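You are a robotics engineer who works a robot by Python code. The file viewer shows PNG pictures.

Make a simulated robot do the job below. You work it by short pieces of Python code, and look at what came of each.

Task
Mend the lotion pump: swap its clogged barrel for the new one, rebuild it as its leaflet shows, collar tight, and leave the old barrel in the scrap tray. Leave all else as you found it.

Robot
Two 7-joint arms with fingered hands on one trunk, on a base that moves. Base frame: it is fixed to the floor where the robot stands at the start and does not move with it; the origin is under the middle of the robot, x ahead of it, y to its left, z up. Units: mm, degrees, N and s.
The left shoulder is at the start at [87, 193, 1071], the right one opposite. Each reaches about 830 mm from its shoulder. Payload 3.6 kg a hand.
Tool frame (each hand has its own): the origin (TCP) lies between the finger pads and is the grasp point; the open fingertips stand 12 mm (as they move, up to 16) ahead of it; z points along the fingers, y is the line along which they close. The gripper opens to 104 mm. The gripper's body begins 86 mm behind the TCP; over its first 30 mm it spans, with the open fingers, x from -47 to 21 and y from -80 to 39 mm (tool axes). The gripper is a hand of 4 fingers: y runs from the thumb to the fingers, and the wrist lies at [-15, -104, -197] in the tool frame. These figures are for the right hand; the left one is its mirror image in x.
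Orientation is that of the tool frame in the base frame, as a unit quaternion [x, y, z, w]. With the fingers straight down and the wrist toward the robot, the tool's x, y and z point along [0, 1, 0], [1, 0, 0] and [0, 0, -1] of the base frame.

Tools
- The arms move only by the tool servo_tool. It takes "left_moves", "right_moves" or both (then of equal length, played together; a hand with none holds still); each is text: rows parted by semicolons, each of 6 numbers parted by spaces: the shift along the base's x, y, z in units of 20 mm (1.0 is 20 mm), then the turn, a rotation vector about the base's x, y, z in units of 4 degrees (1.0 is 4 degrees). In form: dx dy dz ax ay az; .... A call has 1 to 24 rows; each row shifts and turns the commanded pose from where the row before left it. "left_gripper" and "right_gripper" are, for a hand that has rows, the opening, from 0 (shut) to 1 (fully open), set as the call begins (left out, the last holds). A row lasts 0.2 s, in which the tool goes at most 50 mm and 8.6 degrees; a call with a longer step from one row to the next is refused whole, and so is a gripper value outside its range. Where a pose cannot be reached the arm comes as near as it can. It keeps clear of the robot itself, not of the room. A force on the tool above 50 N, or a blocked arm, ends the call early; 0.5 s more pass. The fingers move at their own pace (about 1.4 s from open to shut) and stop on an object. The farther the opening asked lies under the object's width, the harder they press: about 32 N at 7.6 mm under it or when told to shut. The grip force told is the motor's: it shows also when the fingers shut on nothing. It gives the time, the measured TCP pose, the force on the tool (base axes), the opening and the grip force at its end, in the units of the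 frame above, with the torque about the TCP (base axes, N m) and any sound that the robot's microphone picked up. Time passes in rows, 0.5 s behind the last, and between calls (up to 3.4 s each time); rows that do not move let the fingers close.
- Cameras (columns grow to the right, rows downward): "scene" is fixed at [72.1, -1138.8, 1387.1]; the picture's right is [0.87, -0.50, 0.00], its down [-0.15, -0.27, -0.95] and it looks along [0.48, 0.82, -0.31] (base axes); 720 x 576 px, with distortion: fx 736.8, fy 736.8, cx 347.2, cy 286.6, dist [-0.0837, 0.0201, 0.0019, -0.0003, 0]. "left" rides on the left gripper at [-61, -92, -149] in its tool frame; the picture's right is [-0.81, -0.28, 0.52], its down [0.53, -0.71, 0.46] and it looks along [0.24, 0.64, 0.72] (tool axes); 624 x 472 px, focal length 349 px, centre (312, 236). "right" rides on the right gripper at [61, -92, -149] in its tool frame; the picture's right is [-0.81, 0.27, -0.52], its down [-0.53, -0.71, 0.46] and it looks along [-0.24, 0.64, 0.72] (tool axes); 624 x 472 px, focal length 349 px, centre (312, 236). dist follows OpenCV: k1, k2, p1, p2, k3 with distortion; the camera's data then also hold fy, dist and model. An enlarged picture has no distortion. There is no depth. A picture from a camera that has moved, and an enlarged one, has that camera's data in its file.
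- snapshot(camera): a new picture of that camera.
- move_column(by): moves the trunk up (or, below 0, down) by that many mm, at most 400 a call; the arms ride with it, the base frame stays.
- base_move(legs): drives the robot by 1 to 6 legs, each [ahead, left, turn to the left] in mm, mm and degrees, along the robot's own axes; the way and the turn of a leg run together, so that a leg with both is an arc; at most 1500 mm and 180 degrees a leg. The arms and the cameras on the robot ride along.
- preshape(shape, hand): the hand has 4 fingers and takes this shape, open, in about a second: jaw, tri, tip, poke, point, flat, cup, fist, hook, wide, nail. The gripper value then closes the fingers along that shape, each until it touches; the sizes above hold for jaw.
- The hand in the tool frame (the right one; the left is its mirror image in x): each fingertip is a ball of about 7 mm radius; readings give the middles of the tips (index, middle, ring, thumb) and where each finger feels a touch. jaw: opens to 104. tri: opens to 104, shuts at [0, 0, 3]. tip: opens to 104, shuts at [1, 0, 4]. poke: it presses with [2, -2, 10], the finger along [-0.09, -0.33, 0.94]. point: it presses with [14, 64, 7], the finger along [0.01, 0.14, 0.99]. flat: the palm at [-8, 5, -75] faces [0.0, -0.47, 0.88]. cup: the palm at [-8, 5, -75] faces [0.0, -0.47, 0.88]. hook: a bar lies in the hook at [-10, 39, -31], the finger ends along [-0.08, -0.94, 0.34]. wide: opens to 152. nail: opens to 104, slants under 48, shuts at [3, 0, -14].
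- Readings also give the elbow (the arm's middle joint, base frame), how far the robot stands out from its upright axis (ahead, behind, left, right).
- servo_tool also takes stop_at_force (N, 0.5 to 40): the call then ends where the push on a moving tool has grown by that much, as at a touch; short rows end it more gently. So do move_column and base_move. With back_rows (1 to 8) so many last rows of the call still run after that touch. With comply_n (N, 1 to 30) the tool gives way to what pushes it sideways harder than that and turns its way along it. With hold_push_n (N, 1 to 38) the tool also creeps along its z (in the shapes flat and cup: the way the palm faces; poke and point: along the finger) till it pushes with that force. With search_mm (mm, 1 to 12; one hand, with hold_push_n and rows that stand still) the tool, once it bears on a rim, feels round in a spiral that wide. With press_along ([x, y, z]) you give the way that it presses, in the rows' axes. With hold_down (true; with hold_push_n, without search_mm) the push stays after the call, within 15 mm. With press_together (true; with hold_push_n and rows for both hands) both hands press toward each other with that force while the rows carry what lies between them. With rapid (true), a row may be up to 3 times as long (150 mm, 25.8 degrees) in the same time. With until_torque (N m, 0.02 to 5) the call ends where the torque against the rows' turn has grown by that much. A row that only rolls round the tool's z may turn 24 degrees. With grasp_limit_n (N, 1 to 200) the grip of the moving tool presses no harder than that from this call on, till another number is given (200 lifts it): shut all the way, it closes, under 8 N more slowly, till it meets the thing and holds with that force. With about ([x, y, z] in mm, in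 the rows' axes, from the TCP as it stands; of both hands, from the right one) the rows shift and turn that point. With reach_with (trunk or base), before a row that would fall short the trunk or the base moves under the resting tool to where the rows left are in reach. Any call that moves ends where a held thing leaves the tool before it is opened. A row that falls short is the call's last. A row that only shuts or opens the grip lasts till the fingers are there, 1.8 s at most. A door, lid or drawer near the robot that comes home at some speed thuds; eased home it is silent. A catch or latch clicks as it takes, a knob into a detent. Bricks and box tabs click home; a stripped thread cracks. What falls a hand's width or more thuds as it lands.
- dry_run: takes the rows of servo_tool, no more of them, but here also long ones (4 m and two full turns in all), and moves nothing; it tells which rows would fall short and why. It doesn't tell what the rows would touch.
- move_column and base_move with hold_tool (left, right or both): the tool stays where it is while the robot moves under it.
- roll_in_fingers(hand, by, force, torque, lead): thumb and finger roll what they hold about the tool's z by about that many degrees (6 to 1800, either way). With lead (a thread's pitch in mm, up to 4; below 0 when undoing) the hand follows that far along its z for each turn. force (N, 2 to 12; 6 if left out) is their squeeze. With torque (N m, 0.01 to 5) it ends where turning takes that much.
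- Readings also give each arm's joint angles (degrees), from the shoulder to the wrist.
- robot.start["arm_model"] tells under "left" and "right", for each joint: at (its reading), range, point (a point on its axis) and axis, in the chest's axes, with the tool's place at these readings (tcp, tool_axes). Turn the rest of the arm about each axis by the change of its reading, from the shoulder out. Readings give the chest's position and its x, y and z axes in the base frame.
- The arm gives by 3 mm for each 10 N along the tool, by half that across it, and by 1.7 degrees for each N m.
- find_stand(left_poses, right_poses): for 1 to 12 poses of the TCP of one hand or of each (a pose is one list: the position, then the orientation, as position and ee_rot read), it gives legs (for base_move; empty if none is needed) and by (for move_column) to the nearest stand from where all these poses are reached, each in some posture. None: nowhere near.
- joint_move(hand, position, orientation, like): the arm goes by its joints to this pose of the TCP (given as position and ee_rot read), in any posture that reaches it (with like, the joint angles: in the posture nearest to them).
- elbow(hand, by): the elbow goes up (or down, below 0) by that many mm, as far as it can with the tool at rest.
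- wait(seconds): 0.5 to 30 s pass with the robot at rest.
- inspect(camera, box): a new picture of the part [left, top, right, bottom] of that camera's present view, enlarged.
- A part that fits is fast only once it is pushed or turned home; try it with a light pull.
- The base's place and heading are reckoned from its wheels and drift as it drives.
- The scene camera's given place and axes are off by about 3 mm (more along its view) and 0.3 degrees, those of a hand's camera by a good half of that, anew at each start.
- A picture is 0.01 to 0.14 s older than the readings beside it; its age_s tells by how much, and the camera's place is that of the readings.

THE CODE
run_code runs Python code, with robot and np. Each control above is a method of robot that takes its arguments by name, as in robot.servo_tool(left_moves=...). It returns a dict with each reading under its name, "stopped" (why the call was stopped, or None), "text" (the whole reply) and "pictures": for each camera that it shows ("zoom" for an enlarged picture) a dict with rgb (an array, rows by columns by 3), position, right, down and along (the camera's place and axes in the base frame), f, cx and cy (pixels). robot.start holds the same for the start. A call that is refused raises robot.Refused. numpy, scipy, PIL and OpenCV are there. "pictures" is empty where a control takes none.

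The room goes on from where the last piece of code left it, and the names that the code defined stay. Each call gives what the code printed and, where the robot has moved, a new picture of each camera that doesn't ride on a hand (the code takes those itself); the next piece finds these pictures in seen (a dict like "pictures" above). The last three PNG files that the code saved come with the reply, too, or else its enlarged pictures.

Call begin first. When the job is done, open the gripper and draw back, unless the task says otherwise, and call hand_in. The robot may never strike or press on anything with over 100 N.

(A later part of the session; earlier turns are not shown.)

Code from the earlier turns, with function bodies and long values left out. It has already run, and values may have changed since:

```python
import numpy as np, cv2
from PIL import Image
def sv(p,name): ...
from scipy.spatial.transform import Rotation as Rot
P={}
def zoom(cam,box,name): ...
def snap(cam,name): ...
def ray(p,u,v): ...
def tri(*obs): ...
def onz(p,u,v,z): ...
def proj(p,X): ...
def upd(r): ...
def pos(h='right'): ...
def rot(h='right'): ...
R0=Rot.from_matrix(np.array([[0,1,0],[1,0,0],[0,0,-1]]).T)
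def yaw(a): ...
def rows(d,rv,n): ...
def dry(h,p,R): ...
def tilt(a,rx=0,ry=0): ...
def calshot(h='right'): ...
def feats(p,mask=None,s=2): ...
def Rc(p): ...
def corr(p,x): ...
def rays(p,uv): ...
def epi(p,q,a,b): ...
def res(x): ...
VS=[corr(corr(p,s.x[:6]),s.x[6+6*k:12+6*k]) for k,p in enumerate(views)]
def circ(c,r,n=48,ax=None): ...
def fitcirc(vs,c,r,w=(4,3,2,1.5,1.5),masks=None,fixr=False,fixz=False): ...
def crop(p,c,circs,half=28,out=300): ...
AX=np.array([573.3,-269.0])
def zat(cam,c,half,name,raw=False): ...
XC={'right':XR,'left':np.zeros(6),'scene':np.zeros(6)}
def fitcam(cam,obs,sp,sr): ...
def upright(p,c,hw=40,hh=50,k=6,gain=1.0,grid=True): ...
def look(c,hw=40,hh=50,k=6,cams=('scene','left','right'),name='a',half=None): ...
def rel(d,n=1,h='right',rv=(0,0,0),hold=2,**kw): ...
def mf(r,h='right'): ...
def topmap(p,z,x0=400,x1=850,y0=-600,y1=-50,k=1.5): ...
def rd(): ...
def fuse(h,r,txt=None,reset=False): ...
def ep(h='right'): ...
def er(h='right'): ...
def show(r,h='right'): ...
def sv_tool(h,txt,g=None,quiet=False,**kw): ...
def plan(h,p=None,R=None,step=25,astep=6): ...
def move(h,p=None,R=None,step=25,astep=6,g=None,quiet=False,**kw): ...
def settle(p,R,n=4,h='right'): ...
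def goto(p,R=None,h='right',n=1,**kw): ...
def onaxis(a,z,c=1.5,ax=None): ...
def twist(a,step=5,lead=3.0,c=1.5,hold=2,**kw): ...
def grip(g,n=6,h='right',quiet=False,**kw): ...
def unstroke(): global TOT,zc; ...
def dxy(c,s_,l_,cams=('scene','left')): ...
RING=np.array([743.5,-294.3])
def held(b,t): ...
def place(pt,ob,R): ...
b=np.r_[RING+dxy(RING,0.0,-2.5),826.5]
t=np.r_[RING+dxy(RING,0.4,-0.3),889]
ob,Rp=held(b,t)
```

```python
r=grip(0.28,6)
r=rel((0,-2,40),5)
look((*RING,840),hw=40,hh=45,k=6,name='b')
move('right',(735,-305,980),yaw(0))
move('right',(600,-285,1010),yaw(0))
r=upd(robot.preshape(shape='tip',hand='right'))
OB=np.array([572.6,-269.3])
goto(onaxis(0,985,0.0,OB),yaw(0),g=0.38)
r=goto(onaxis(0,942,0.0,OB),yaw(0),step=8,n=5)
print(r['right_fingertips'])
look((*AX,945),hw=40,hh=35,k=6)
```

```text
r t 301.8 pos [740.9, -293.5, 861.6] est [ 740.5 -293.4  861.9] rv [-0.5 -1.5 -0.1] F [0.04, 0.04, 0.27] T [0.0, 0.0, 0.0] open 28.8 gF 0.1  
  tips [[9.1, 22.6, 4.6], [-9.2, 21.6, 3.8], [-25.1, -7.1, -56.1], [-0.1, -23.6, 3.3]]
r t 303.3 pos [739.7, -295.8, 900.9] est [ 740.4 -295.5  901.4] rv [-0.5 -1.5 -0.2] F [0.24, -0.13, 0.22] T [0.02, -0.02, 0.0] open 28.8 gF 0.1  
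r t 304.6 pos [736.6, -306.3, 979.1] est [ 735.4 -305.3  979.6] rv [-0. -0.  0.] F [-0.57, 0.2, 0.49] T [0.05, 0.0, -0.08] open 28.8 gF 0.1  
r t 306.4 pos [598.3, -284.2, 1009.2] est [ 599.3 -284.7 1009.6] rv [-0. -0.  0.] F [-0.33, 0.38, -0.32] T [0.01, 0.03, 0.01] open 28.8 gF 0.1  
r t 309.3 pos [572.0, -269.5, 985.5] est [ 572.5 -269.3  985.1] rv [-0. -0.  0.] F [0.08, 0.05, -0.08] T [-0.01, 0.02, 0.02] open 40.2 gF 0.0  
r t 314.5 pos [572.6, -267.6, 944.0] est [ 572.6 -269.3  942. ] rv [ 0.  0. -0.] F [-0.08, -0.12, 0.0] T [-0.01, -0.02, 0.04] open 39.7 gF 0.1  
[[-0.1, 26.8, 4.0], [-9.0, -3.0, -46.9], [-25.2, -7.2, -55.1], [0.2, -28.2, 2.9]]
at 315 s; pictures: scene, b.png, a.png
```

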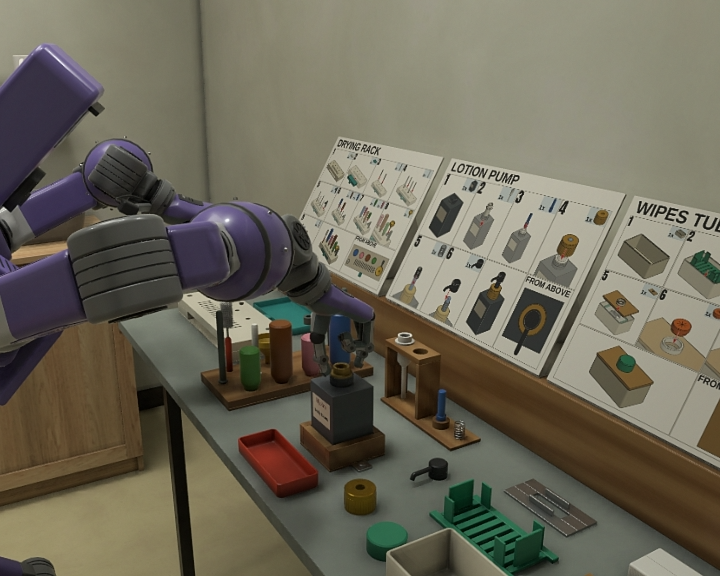

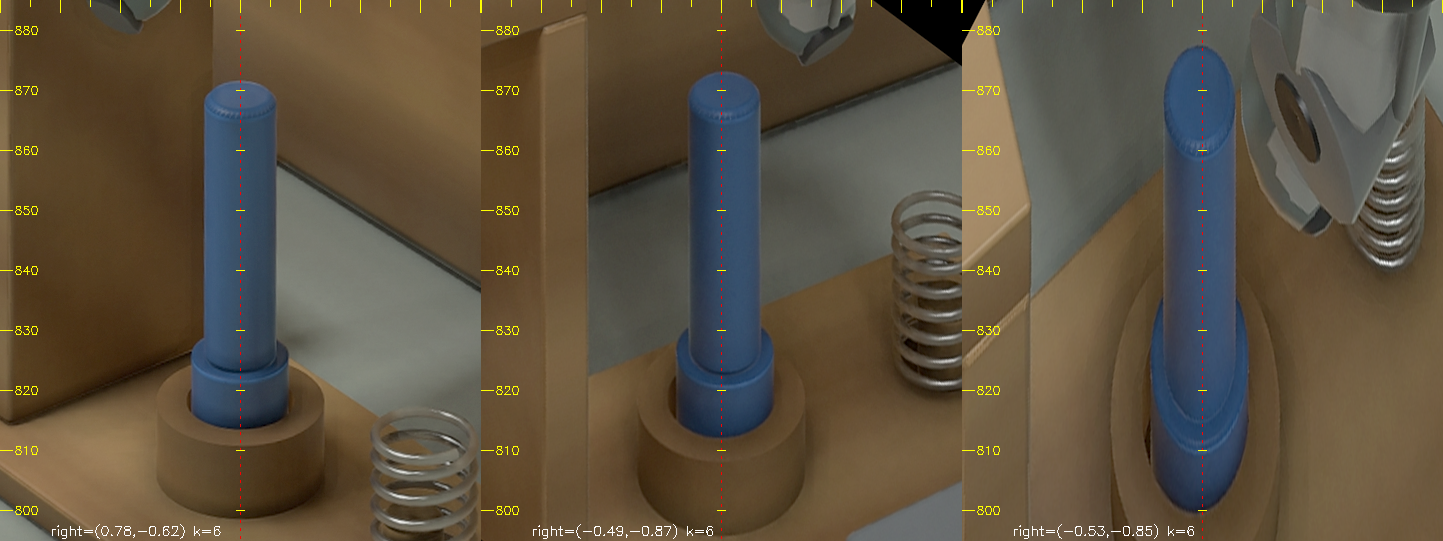

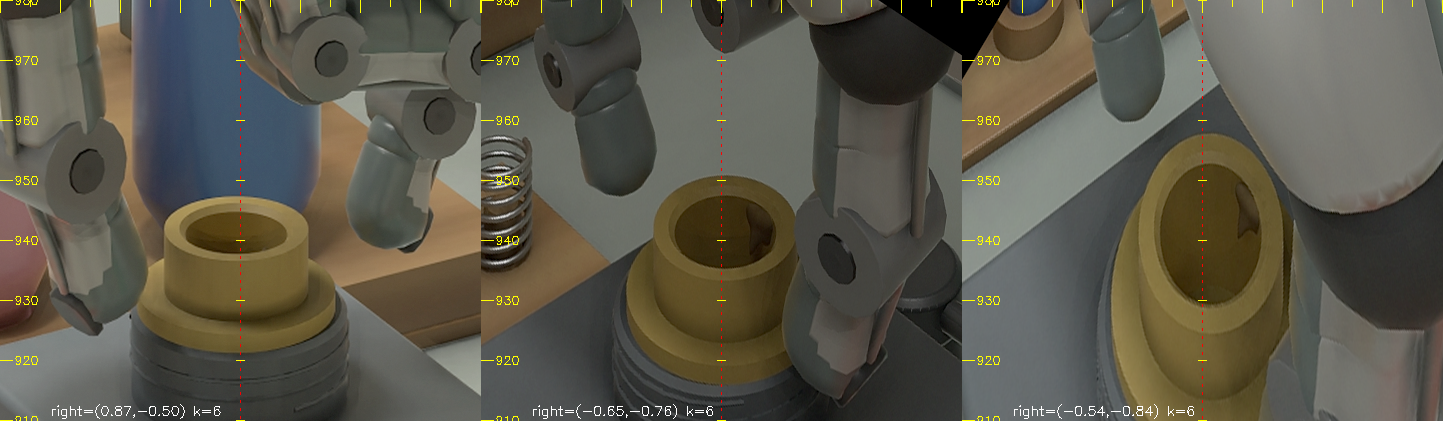

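```python
r=grip(0.28,3)
r=grip(0.0,9,grasp_limit_n=10)
print(r.get('right_touch'))
look((*AX,945),hw=40,hh=35,k=6,name='b')
r=rel((0,0,12),6,hold=3)
print(r.get('right_touch'))
look((*AX,945),hw=40,hh=35,k=6)
```

```text
r t 315.9 pos [572.6, -267.7, 944.0] est [ 572.6 -269.3  942. ] rv [ 0.  0. -0.] F [0.03, 0.13, -0.17] T [0.0, -0.01, 0.0] open 31.3 gF 0.1  
  tips [[0.1, 21.8, 4.3], [-9.0, -3.8, -47.1], [-25.2, -7.5, -55.8], [0.4, -22.7, 3.5]]
r t 318.7 pos [572.6, -267.7, 944.0] est [ 572.6 -269.3  942. ] rv [ 0.  0. -0.] F [-0.12, -0.07, 0.01] T [-0.02, -0.03, 0.01] open 19.2 gF 9.9  
  tips [[-0.1, 15.1, 3.3], [-7.7, -2.3, -58.8], [-25.2, -4.6, -65.9], [0.0, -18.5, 3.5]]
[[0.5, 11.1, 3.9], None, None, [-0.5, -13.0, 3.7]]
r t 320.9 pos [574.5, -268.2, 953.2] est [ 572.9 -269.1  953.9] rv [-0. -0.  0.] F [0.26, -0.05, 0.04] T [-0.01, -0.01, -0.04] open 19.2 gF 10.0  
[[0.6, 11.1, 3.7], None, None, [-1.1, -12.8, 2.9]]
at 321 s; pictures: scene, b.png, a.png
```

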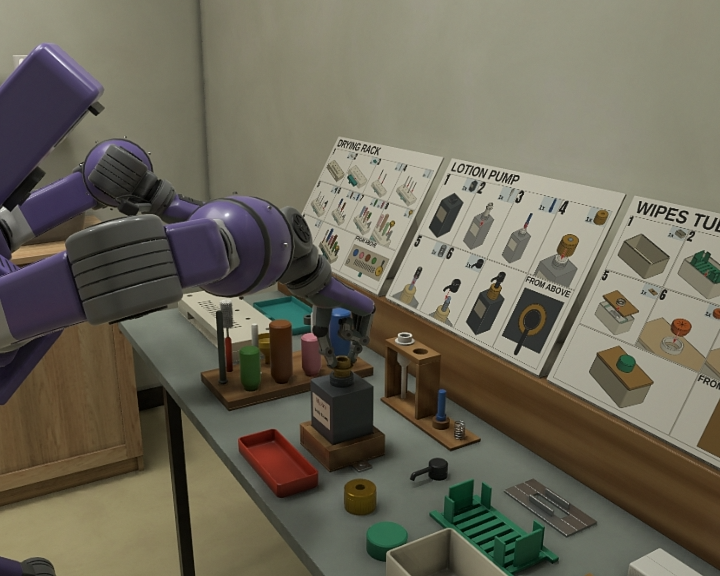

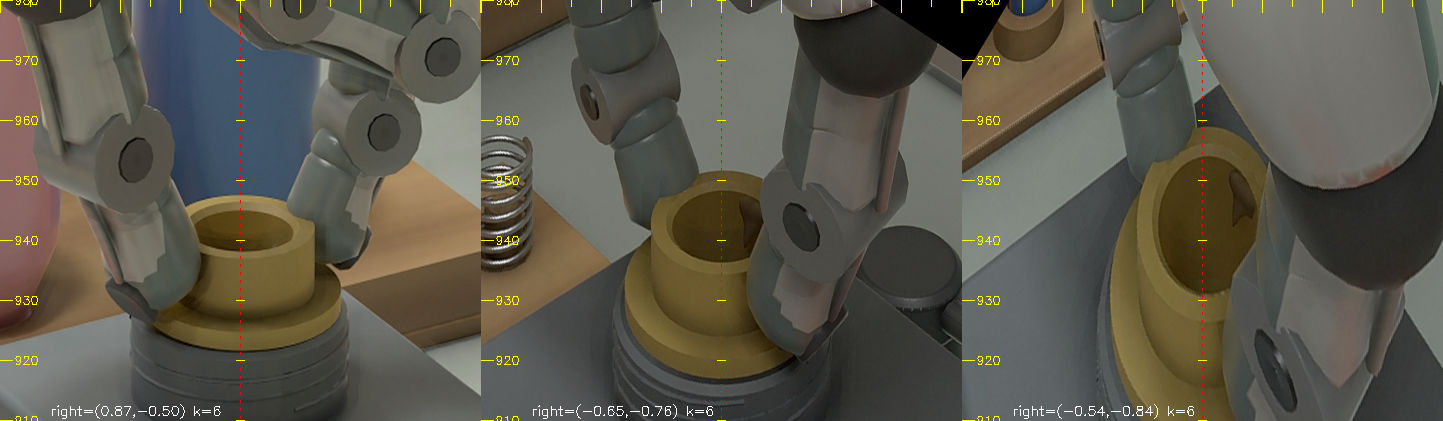

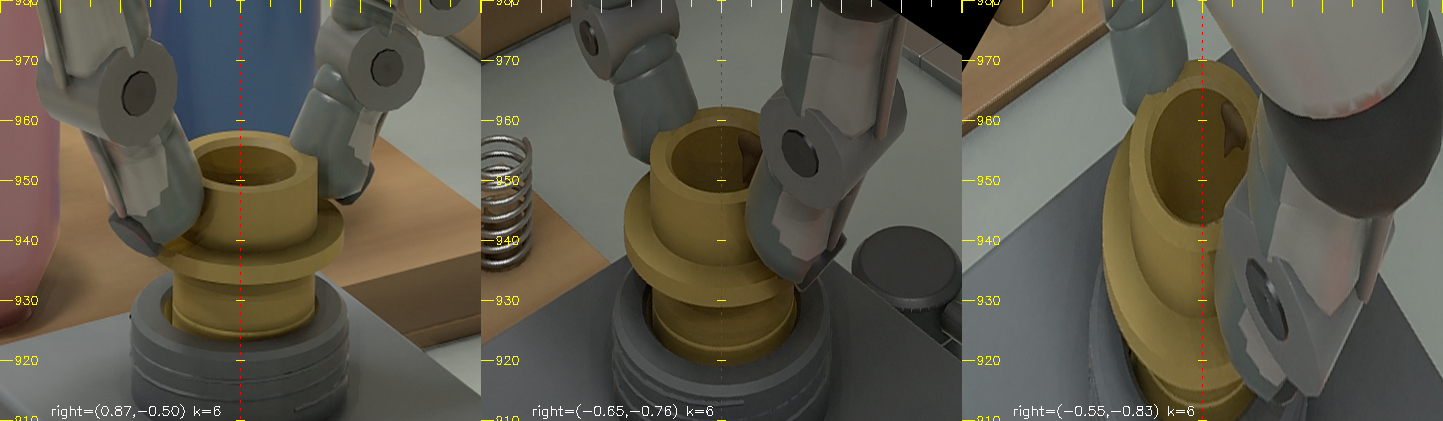

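```python
r=rel((-0.5,0,40),8,hold=2)
r=rel((0,0,80),12,hold=2)
print(r.get('right_touch'))
look((*AX,1000),hw=50,hh=90,k=4,cams=('scene','left','right'))
```

```text
r t 323.0 pos [572.9, -269.1, 993.9] est [ 572.5 -269.1  993.9] rv [-0. -0.  0.] F [-0.62, -0.4, 0.32] T [0.04, 0.01, 0.03] open 19.3 gF 10.2  
r t 325.9 pos [571.4, -269.3, 1074.4] est [ 572.2 -269.2 1074. ] rv [-0. -0.  0.] F [0.39, 0.35, -0.38] T [0.0, 0.0, 0.01] open 19.2 gF 10.3  
[[1.2, 11.2, 3.4], None, None, [0.2, -12.5, 3.3]]
at 326 s; pictures: scene, a.png
```

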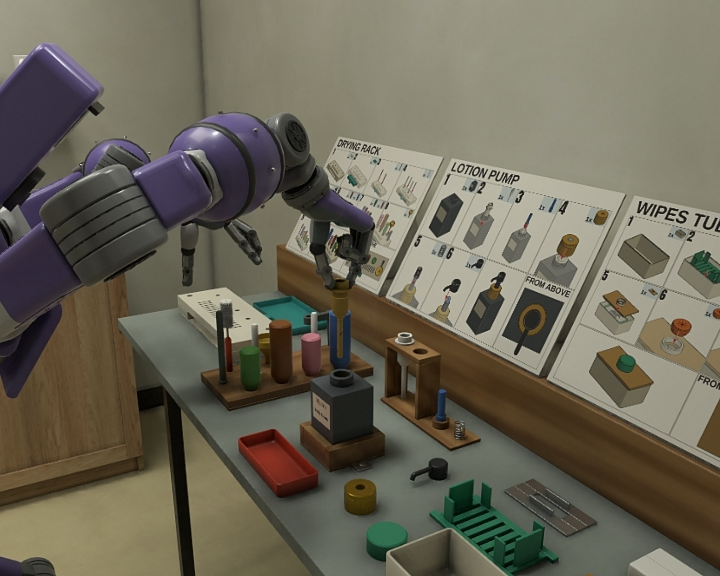

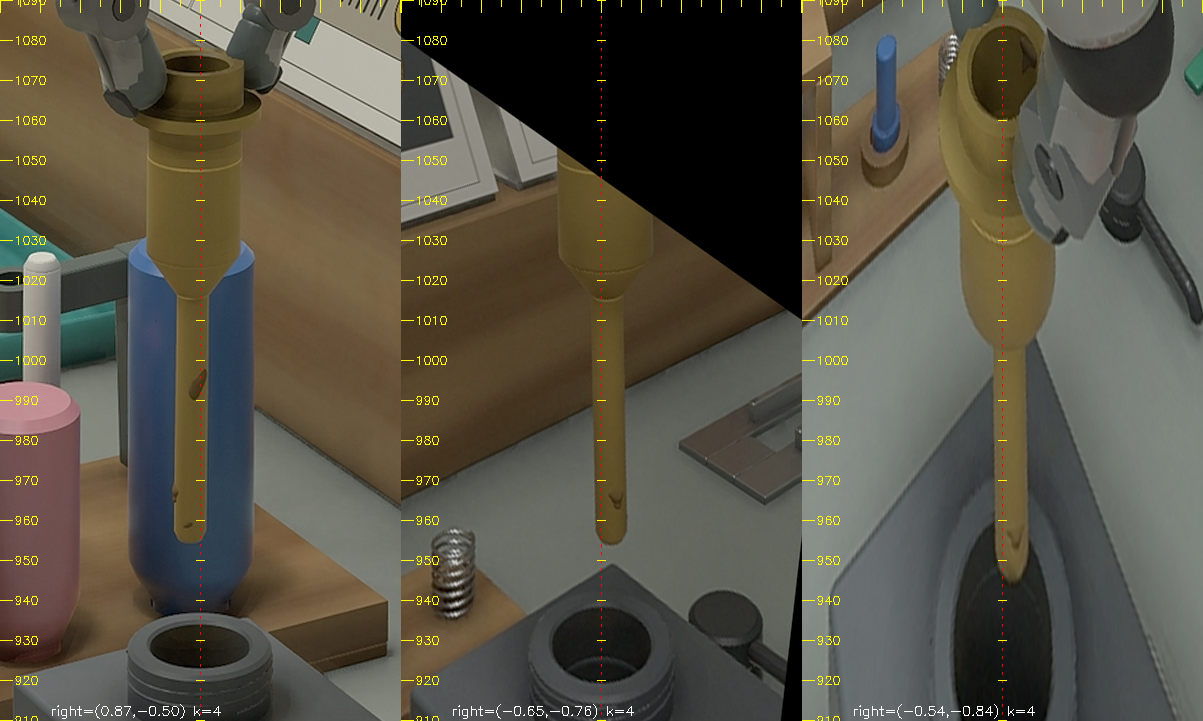

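```python
ps=corr(robot.snapshot(camera='scene')['pictures']['scene'],XC['scene'])
pz=zat('scene',(465,-265,815),70,'tz')
Image.fromarray(np.hstack([topmap(pz,820,400,550,-370,-160,3),topmap(VS[7],820,400,550,-370,-160,3),topmap(VS[11],820,400,550,-370,-160,3)])).save('a.png')
for p,R in [((465,-290,920),tilt(0,35,0)),((465,-320,825),tilt(0,35,0))]: dry('right',p,R)
```

```text
every row is in reach
right fingertips at the last pose, as now bent (base frame): [[480.0, -288.0, 917.0], [463.0, -331.0, 964.0], [461.0, -349.0, 960.0], [447.0, -288.0, 918.0]]
every row is in reach
right fingertips at the last pose, as now bent (base frame): [[480.0, -318.0, 822.0], [463.0, -361.0, 869.0], [461.0, -379.0, 865.0], [447.0, -318.0, 823.0]]
at 326 s; pictures: scene, a.png
```

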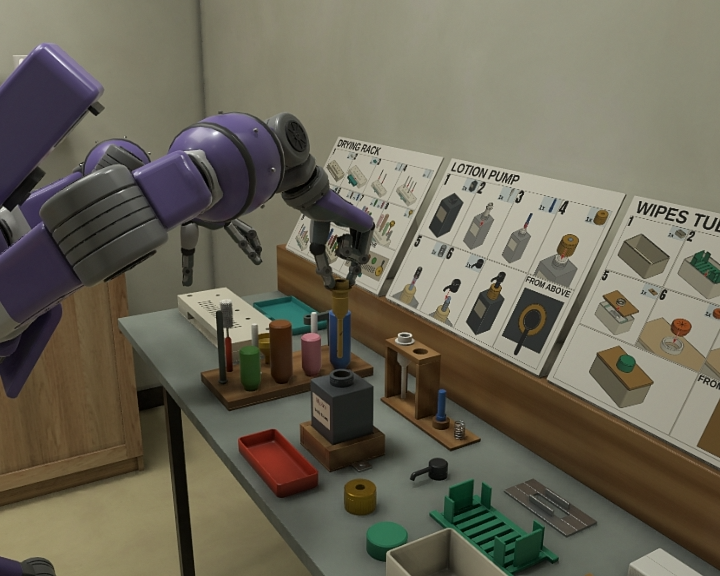

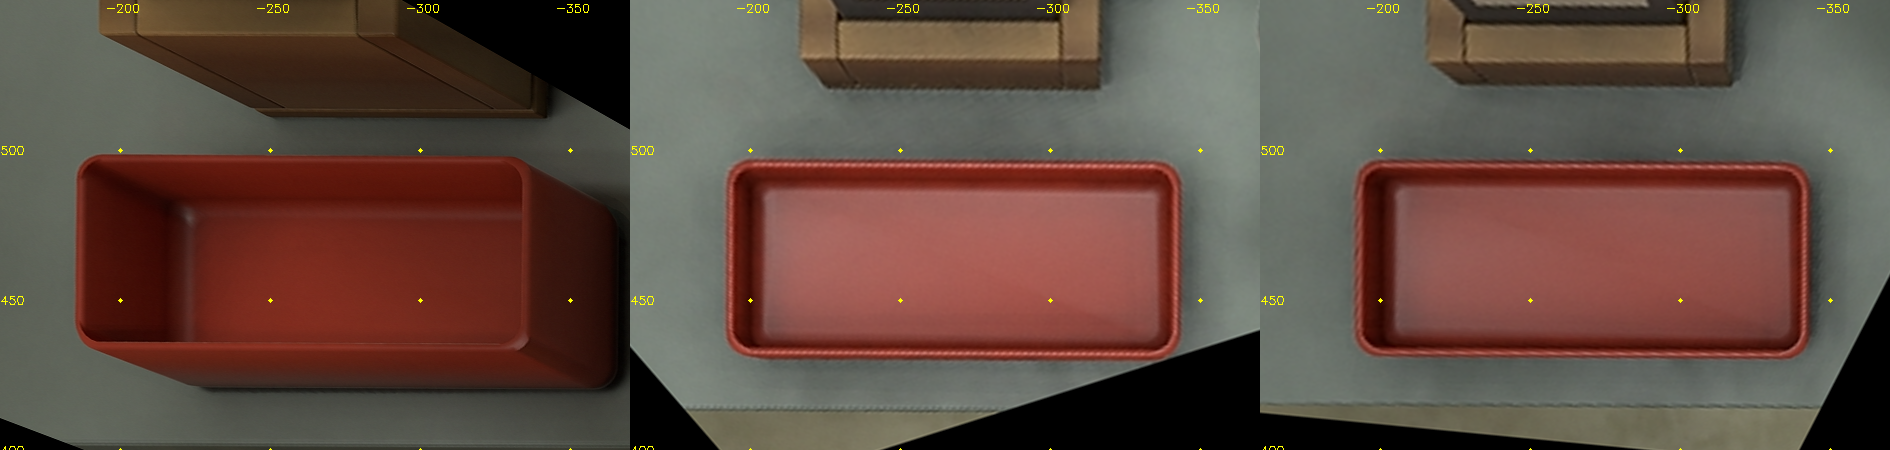

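```python
move('right',(465,-285,1070),yaw(0))
Rt=tilt(0,25,0)
r=move('right',(465,-259,945),Rt,step=15,astep=3)
print(r.get('right_touch'),r['right_joint angles'])
a=zat('scene',(464,-250,870),95,'t1'); b=zat('right',(464,-240,860),90,'t2')
Image.fromarray(np.hstack([a['rgb'][:472],b['rgb']])).save('a.png')
```

```text
r t 327.5 pos [466.4, -284.8, 1071.5] est [ 465.5 -284.9 1070.5] rv [ 0. -0.  0.] F [-0.9, 0.12, -0.17] T [-0.02, 0.04, -0.01] open 18.8 gF 10.0  
r t 329.7 pos [463.9, -258.1, 944.8] est [ 464.4 -258.5  944.9] rv [25.  -0.   0.1] F [0.01, 0.05, 0.03] T [-0.01, 0.03, 0.01] open 18.8 gF 9.9  
[[1.1, 10.9, 3.5], None, None, [-0.8, -12.7, 2.9]] [3.1, 90.0, 41.2, 126.8, 89.4, -54.7, 47.2]
at 330 s; pictures: scene, a.png
```

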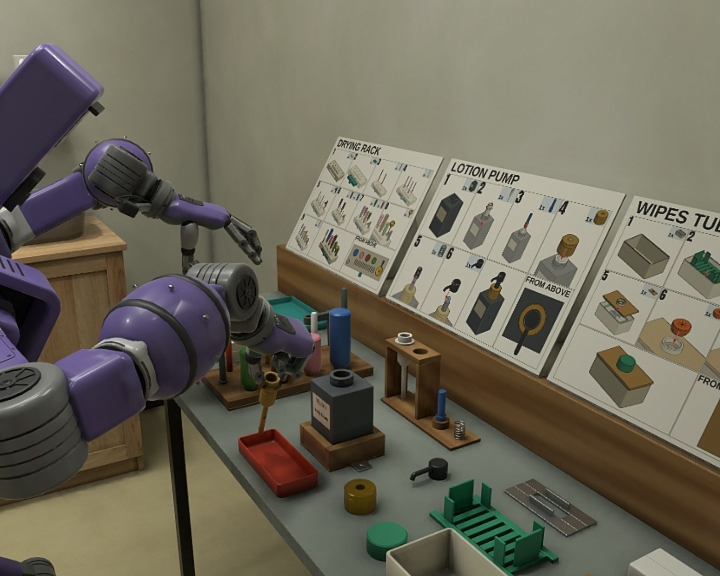

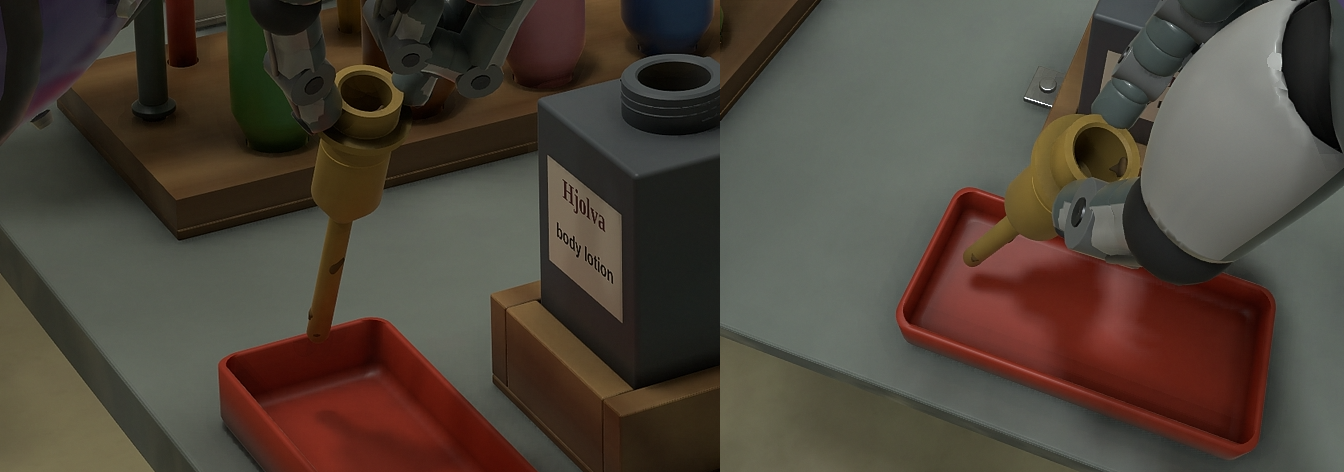

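```python
tp=tri(('t1',318,332),('t2',971-720,259))[0]; print('tip',tp)
r=rel((464-tp[0],-209-tp[1],-15),5,hold=1)
r=rel((0,0,-20),12,hold=0,stop_at_force=1.5)
print(ep())
a=zat('scene',(464,-250,860),85,'t1'); b=zat('right',(464,-240,850),80,'t2')
Image.fromarray(np.hstack([a['rgb'][:472],b['rgb']])).save('a.png')
```

```text
tip [ 460.5 -216.2  837.5]
r t 331.1 pos [468.5, -252.8, 929.9] est [ 468.1 -251.8  929.9] rv [24.9 -0.   0.2] F [-0.6, 0.3, -0.1] T [-0.04, 0.01, 0.01] open 18.8 gF 10.3  
r t 333.7 pos [468.6, -251.8, 914.5] est [ 468.2 -251.8  914.5] rv [24.9 -0.   0.2] F [-0.2, 0.0, 0.6] T [-0.01, 0.01, -0.02] open 18.8 gF 9.9 STOP stopped in row 11 (right hand): the force on the tool changed by as much as was asked; the commanded pose now lies on the row's line, as far along as the tool got 
[ 468.24489799 -251.83171967  914.49981635]
at 334 s; pictures: scene, a.png
```

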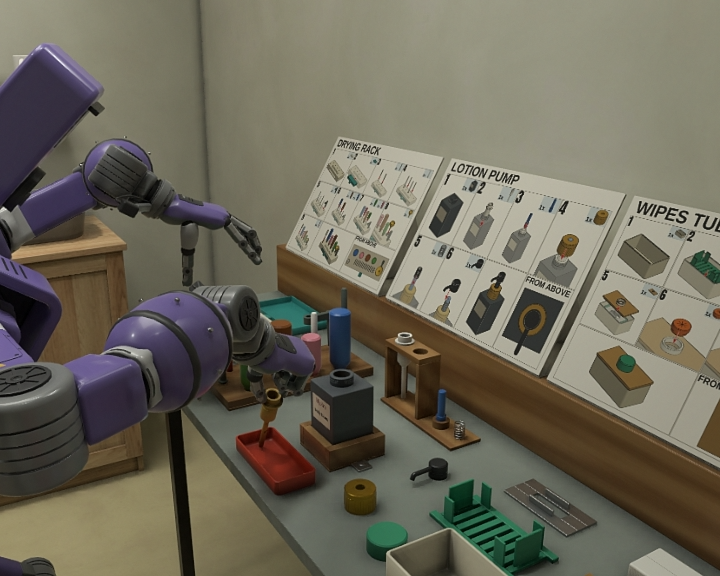

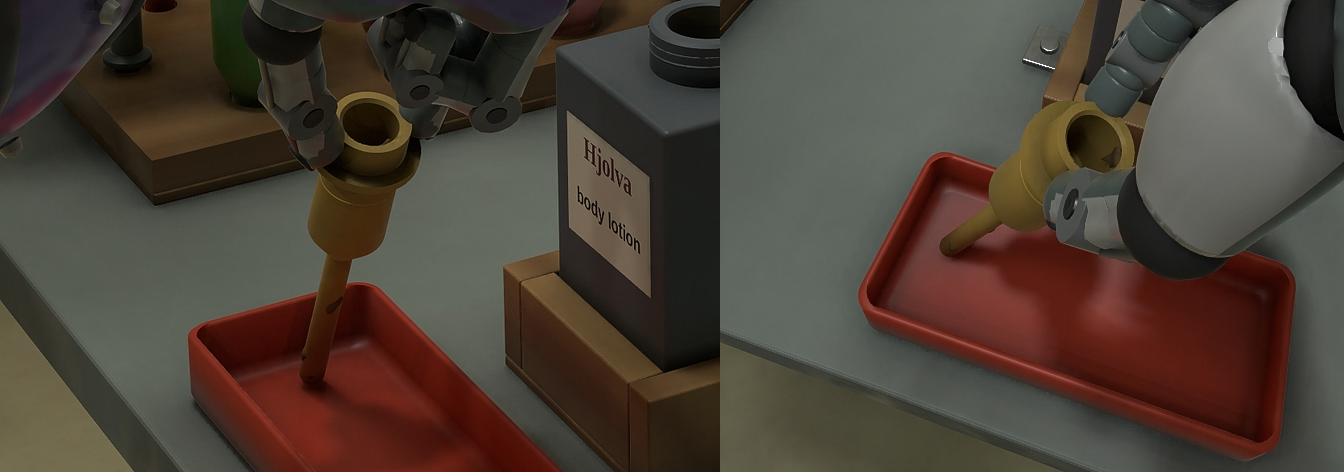

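```python
tp=tri(('t1',312,376),('t2',949-720,247))[0]; print('tip',tp)
def traymap(name='b'):
    pz=zat('scene',(465,-265,815),75,'tz'); pr_=zat('right',(465,-265,815),85,'tz2')
    Image.fromarray(np.hstack([topmap(pz,823,400,550,-370,-160,3),topmap(pr_,823,400,550,-370,-160,3)])).save(name+'.png')
traymap('c')
pin=lambda: ep()+er().apply([0,-0.8,3.5])
v=pin()-tp; L=np.linalg.norm(v); th0=np.degrees(np.arctan2(-v[1],v[2])); print(v,L,th0)
def arc(th1,n,**kw):
    v=pin()-tp; th=np.degrees(np.arctan2(-v[1],v[2])); p=pin(); out=[]
    for t in np.linspace(th,th1,n+1)[1:]:
        q=tp+[v[0],-L*np.sin(np.radians(t)),L*np.cos(np.radians(t))]; out.append(rows(q-p,(0,0,0),1)); p=q
    return sv_tool('right',';'.join(out),**kw)
r=arc(45,14,stop_at_force=3,grasp_limit_n=7)
traymap()
a=zat('scene',(464,-260,850),85,'t1'); b=zat('right',(464,-250,840),80,'t2')
Image.fromarray(np.hstack([a['rgb'][:472],b['rgb']])).save('a.png')
```

```text
tip [ 465.1 -207.   808.3]
[  2.34327277 -43.36127692 103.02409672] 111.80185941571212 22.82548597941964
r t 336.8 pos [467.5, -288.3, 892.9] est [ 468.1 -287.7  891.7] rv [24.9 -0.   0.2] F [-0.2, 0.3, 0.7] T [0.02, 0.04, 0.01] open 19.0 gF 7.0
at 337 s; pictures: scene, c.png, b.png, a.png
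```

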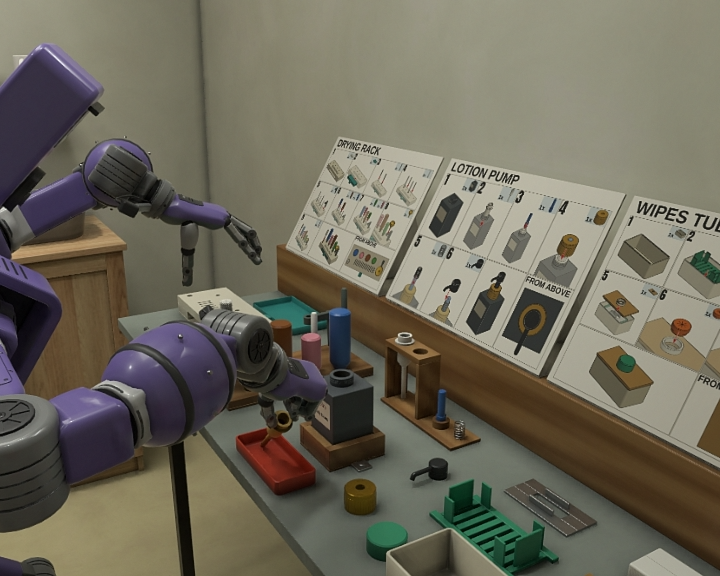

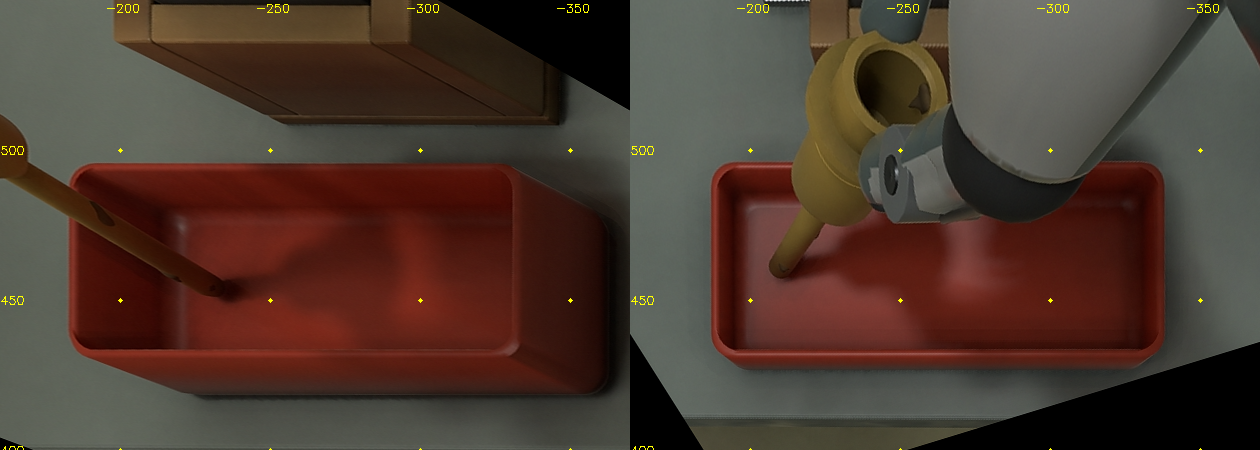

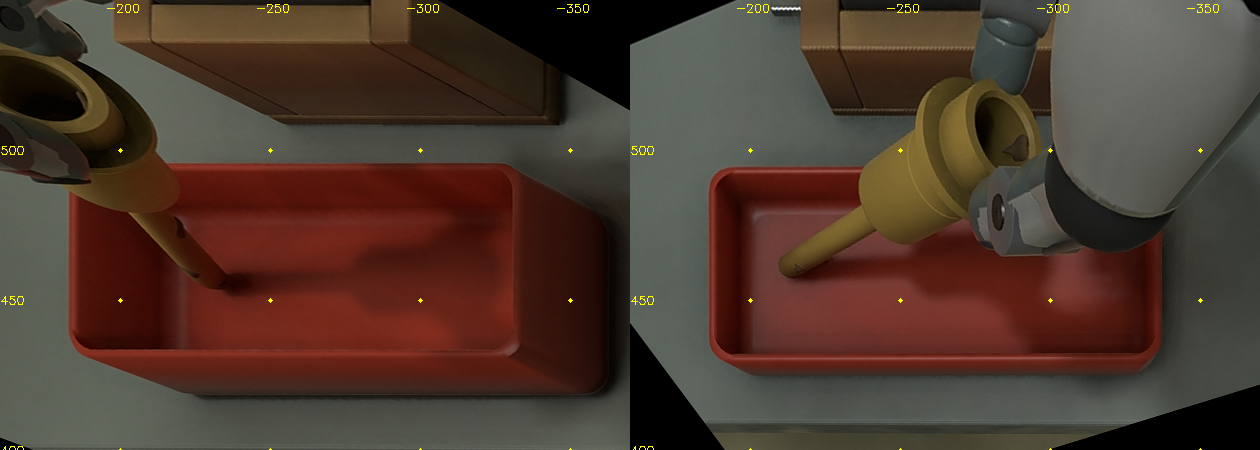

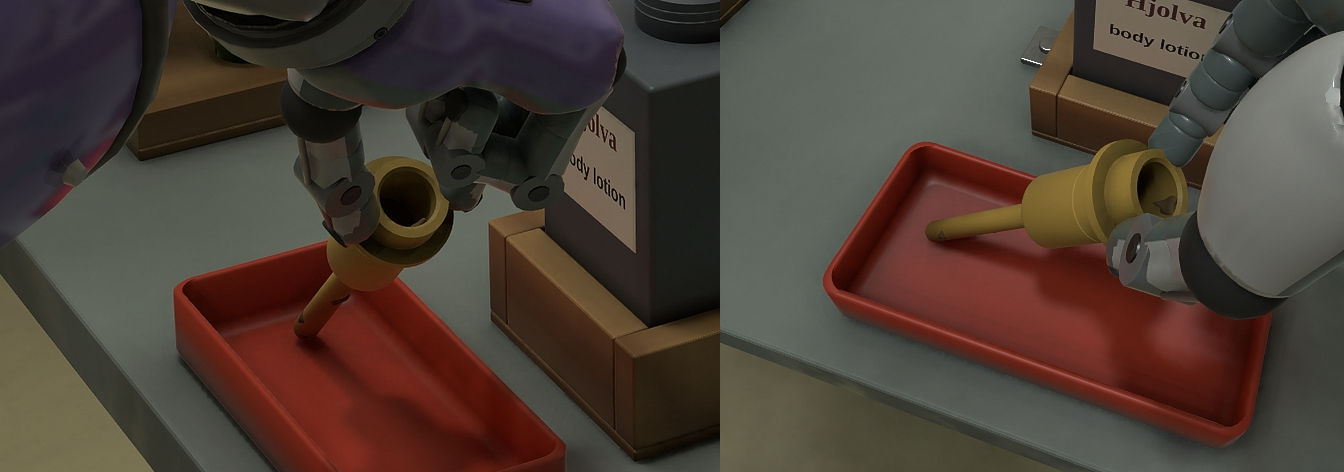

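```python
r=rel((-3,0,0),2,hold=0)
r=arc(72,18,stop_at_force=3)
print(r.get('right_touch'))
a=zat('scene',(464,-280,830),75,'t1'); b=zat('right',(464,-280,825),70,'t2')
Image.fromarray(np.hstack([a['rgb'][:472],b['rgb']])).save('a.png')
```

```text
r t 337.6 pos [463.1, -287.4, 891.8] est [ 464.7 -287.7  891.7] rv [24.9 -0.   0.2] F [0.1, 1.2, 0.9] T [0.03, -0.04, 0.02] open 19.0 gF 6.9  
r t 341.7 pos [465.3, -314.3, 845.8] est [ 464.8 -314.7  846. ] rv [24.9 -0.   0.2] F [0.2, -0.9, -0.7] T [0.05, 0.02, 0.04] open 19.6 gF 7.3  
[[0.0, 11.5, 3.8], None, None, [0.0, -11.9, 3.9]]
at 342 s; pictures: scene, a.png
```

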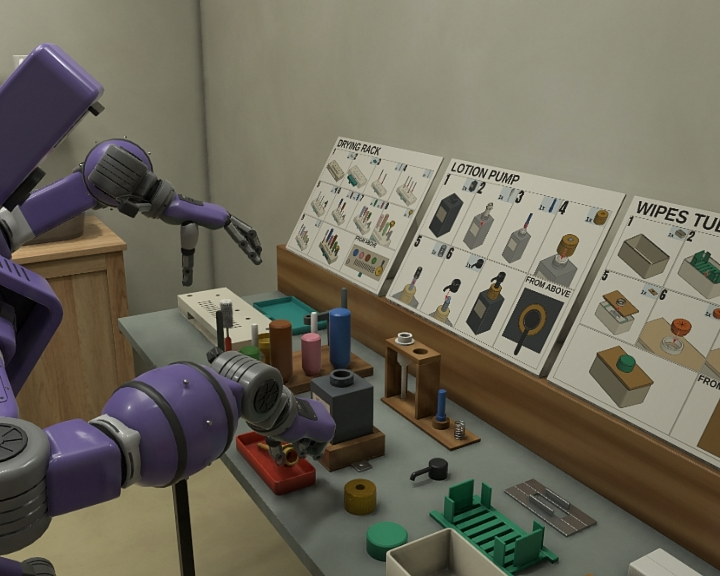

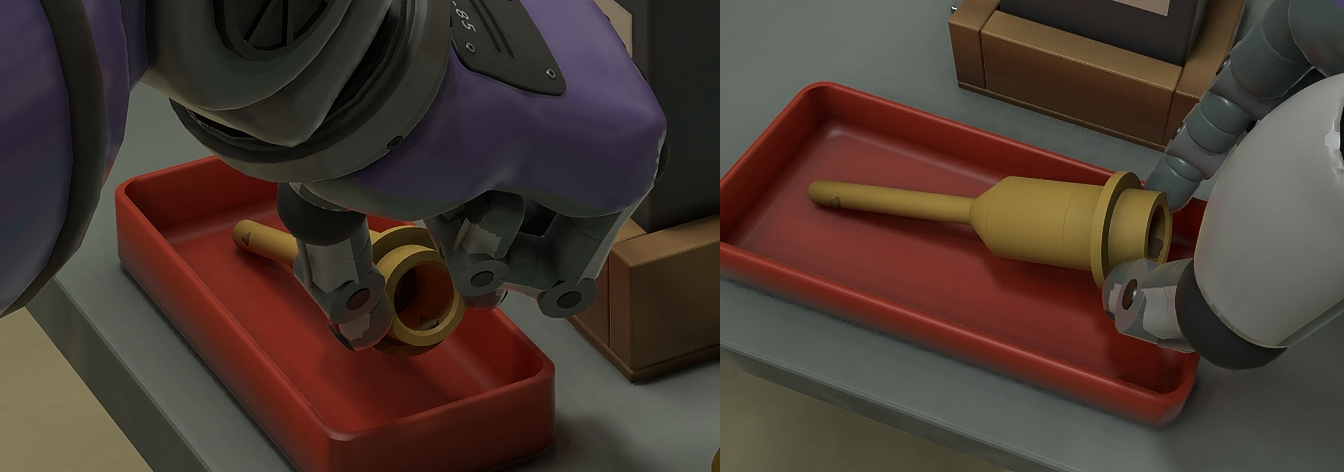

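```python
r=rel((0,-3,-26),18,hold=0,stop_at_force=1.6)
print(r.get('right_touch'))
a=zat('scene',(464,-280,825),75,'t1'); b=zat('right',(464,-280,820),70,'t2')
Image.fromarray(np.hstack([a['rgb'][:472],b['rgb']])).save('a.png')
```

```text
r t 345.8 pos [464.3, -317.4, 823.0] est [ 464.7 -317.4  823. ] rv [24.9 -0.   0.2] F [0.8, 0.3, 0.9] T [0.04, -0.01, 0.01] open 19.6 gF 7.0 STOP stopped in row 18 (right hand): the force on the tool changed by as much as was asked; the commanded pose now lies on the row's line, as far along as the tool got 
[[0.0, 11.4, 3.8], None, None, [-0.1, -12.1, 2.5]]
at 346 s; pictures: scene, a.png
```

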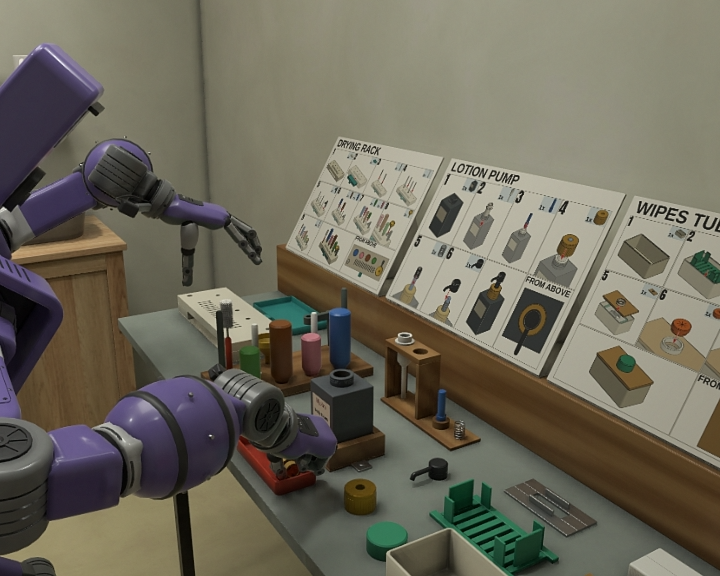

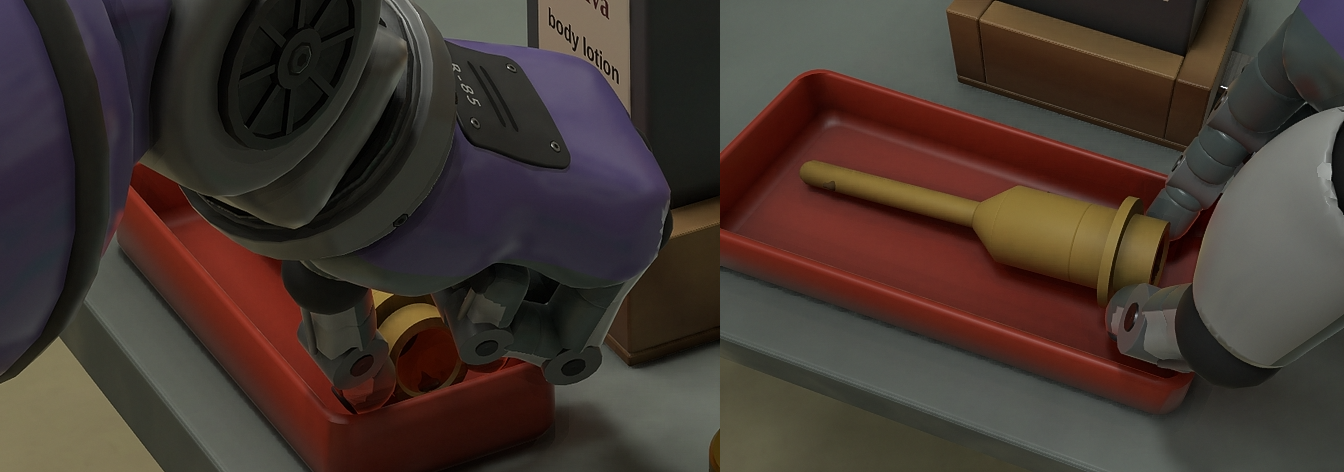

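```python
r=grip(0.27,6)
print(r.get('right_touch'))
r=rel((0,-2,30),8,hold=1)
r=rel((0,0,70),5,hold=1)
r=move('right',(480,-320,1010),yaw(0))
traymap()
```

```text
r t 348.1 pos [465.0, -317.9, 825.2] est [ 464.8 -317.7  824.1] rv [24.9 -0.   0.2] F [-0.14, 0.22, 1.21] T [-0.02, 0.01, 0.01] open 28.3 gF 0.1  
  tips [[0.2, 20.3, 3.8], [-7.7, -2.3, -58.8], [-25.1, -4.1, -67.0], [0.6, -20.0, 2.3]]
[[-0.8, 29.4, -0.1], None, None, [-1.7, -29.7, -0.1]]
r t 350.1 pos [466.9, -320.6, 855.8] est [ 465.1 -320.   854.7] rv [24.9 -0.   0.2] F [0.4, -0.2, 0.1] T [-0.02, 0.0, 0.02] open 27.8 gF 0.0  
r t 351.6 pos [464.9, -319.8, 925.1] est [ 465.1 -319.9  924.8] rv [24.9 -0.   0.2] F [-0.5, -0.7, -1.2] T [0.01, 0.03, 0.05] open 27.8 gF 0.0  
r t 353.1 pos [479.6, -319.7, 1010.3] est [ 479.8 -319.9 1010.1] rv [ 0.   0.  -0.1] F [-0.09, 0.08, 0.6] T [0.03, 0.01, 0.0] open 27.8 gF 0.0
at 353 s; pictures: scene, b.png
```

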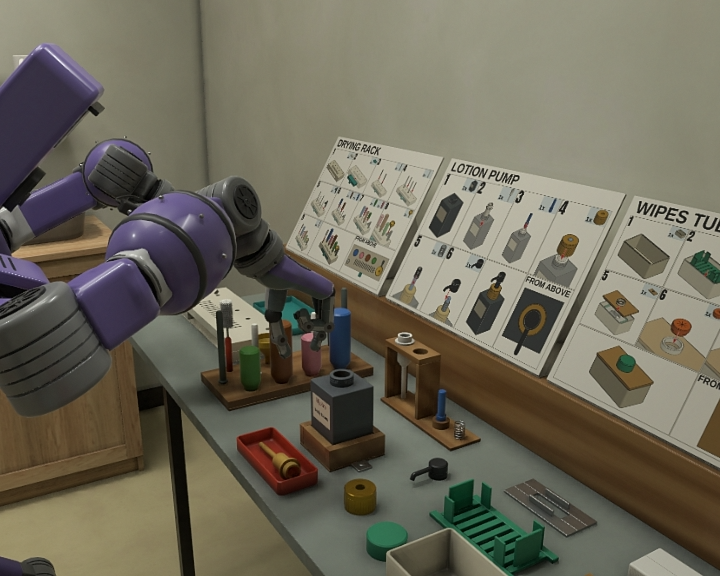

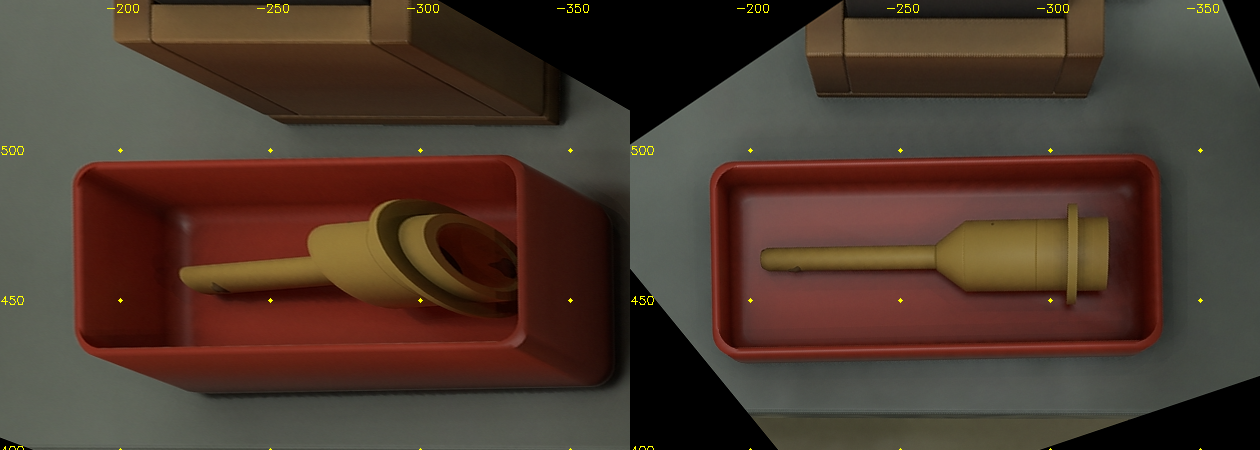

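```python
NB=np.array([743.5,-186.6])
move('right',(640,-260,1020),yaw(0),g=0.38)
goto((*NB,975),yaw(0))
r=goto((NB[0]-0.4,NB[1],928),yaw(0),step=8,n=5)
print(r['right_fingertips'],r['right_joint angles'])
look((*NB,930),hw=40,hh=35,k=6)
```

```text
r t 355.1 pos [638.1, -256.8, 1020.5] est [ 639.  -256.9 1020.3] rv [ 0.1  0.  -0.1] F [0.47, 0.47, 0.22] T [-0.02, -0.02, 0.0] open 37.4 gF 0.0  
r t 357.1 pos [719.4, -206.0, 983.7] est [ 743.5 -186.6  975. ] rv [-0. -0.  0.] F [0.2, 0.3, -0.1] T [0.01, 0.03, -0.01] open 37.4 gF 0.0  
r t 361.1 pos [727.9, -201.3, 935.9] est [ 743.1 -186.6  928. ] rv [-0. -0. -0.] F [-0.3, -0.3, 0.3] T [0.03, 0.0, 0.01] open 37.4 gF 0.0  
[[0.0, 27.3, 4.5], [-9.4, -3.1, -47.0], [-25.3, -6.7, -55.7], [-0.2, -27.8, 3.1]] [-47.0, 146.8, 88.3, 64.1, 74.9, -64.4, 34.9]
at 361 s; pictures: scene, a.png
```

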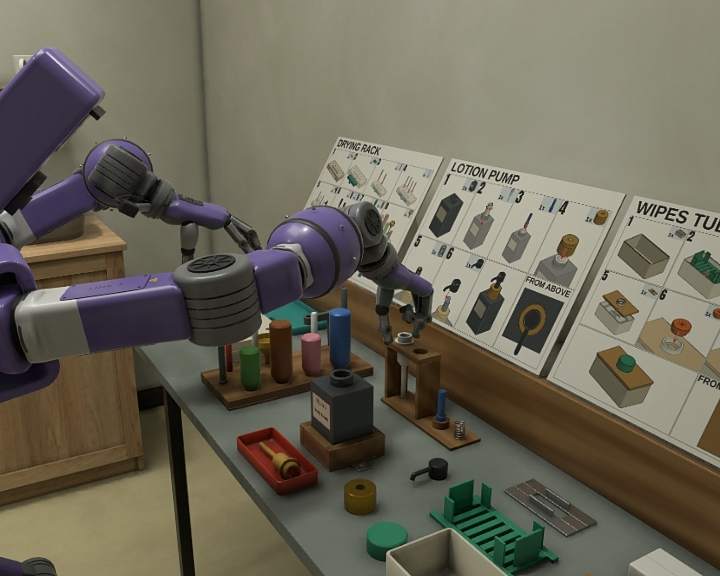

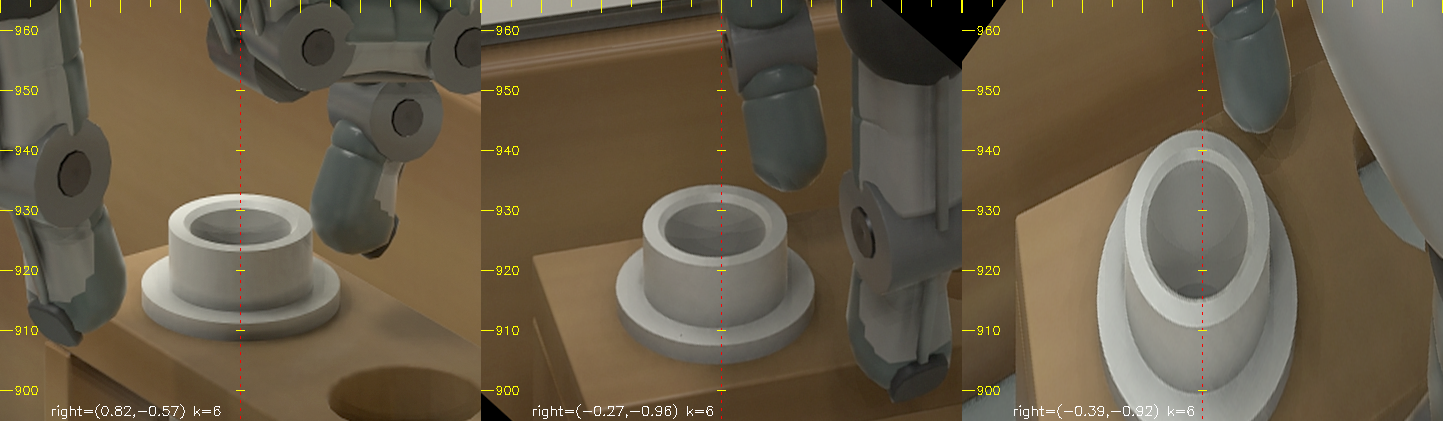

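```python
print(r['text'])
print(robot.dry_run(right_moves='0 0 0 0 0 0')['text'])
print(robot.dry_run(right_moves='0 0 2 0 0 0')['text'])
print(robot.dry_run(right_moves='0.78 0.73 -0.4 0 0 0')['text'])
```

```text
clock: 361.1
left_position: [481.2, -34.6, 1043.1]
left_ee_rot: [0.786, 0.604, 0.103, 0.08]
left_force: [0.0, -0.1, 0.1]
left_ft_torque: [0.0, 0.02, -0.02]
left_opening: 103.7
left_gripper_force: 0.0
left_shape: jaw
left_fingertips: [[-5.7, 57.4, 3.5], [10.9, 59.4, 4.3], [28.3, 60.0, -0.1], [0.2, -59.0, 1.6]]
left_joint angles: [140.4, 22.7, -75.3, 121.9, 61.4, -97.0, 78.9]
left_elbow: [375.3, 286.3, 1151.0]
right_position: [727.9, -201.3, 935.9]
right_ee_rot: [0.708, 0.706, 0.0, 0.0]
right_force: [-0.3, -0.3, 0.3]
right_ft_torque: [0.03, 0.0, 0.01]
right_opening: 37.4
right_gripper_force: 0.0
right_shape: tip
right_fingertips: [[0.0, 27.3, 4.5], [-9.4, -3.1, -47.0], [-25.3, -6.7, -55.7], [-0.2, -27.8, 3.1]]
right_joint angles: [-47.0, 146.8, 88.3, 64.1, 74.9, -64.4, 34.9]
right_elbow: [365.7, -338.8, 1103.6]
right hand out of reach, approached as far as the arm can: row 1 (row 1: joint 2 at its end (1 is at the shoulder); short by 22.0 mm and 0.0 degrees)
right joints allow a turn about the tool's z of: [0.0, -20.0]
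trunk travel left (down, up): [-292.0, 244.0]
robot x, y, heading: [1.4, -6.6, -0.3]
stands out: [777.0, 286.0, 350.0, 404.0]
chest position: [71.8, 0.5, 1074.9]
chest axes: [[0.8227, 0.0, -0.5684], [0.0, 1.0, 0.0], [0.5684, 0.0, 0.8227]]
every row is in reach
right fingertips at the last pose, as now bent (base frame): [[753.0, -200.0, 933.0], [722.0, -209.0, 984.0], [719.0, -225.0, 993.0], [698.0, -200.0, 934.0]]
right hand would fall short: row 1 (row 1: joint 2 at its end (1 is at the shoulder); short by 35.0 mm and 0.0 degrees; another posture of the arm reaches the last pose; with reach_with the robot looks for a place from which the rows are in reach)
right fingertips at the last pose, as now bent (base frame): [[753.0, -200.0, 973.0], [722.0, -209.0, 1024.0], [719.0, -225.0, 1033.0], [698.0, -200.0, 974.0]]
right hand would fall short: row 1 (row 1: joint 2 at its end (1 is at the shoulder); short by 23.0 mm and 0.0 degrees; another posture of the arm reaches the last pose; with reach_with the robot looks for a place from which the rows are in reach)
right fingertips at the last pose, as now bent (base frame): [[769.0, -185.0, 925.0], [738.0, -194.0, 976.0], [734.0, -210.0, 985.0], [714.0, -185.0, 926.0]]
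at 361 s; pictures: scene
```

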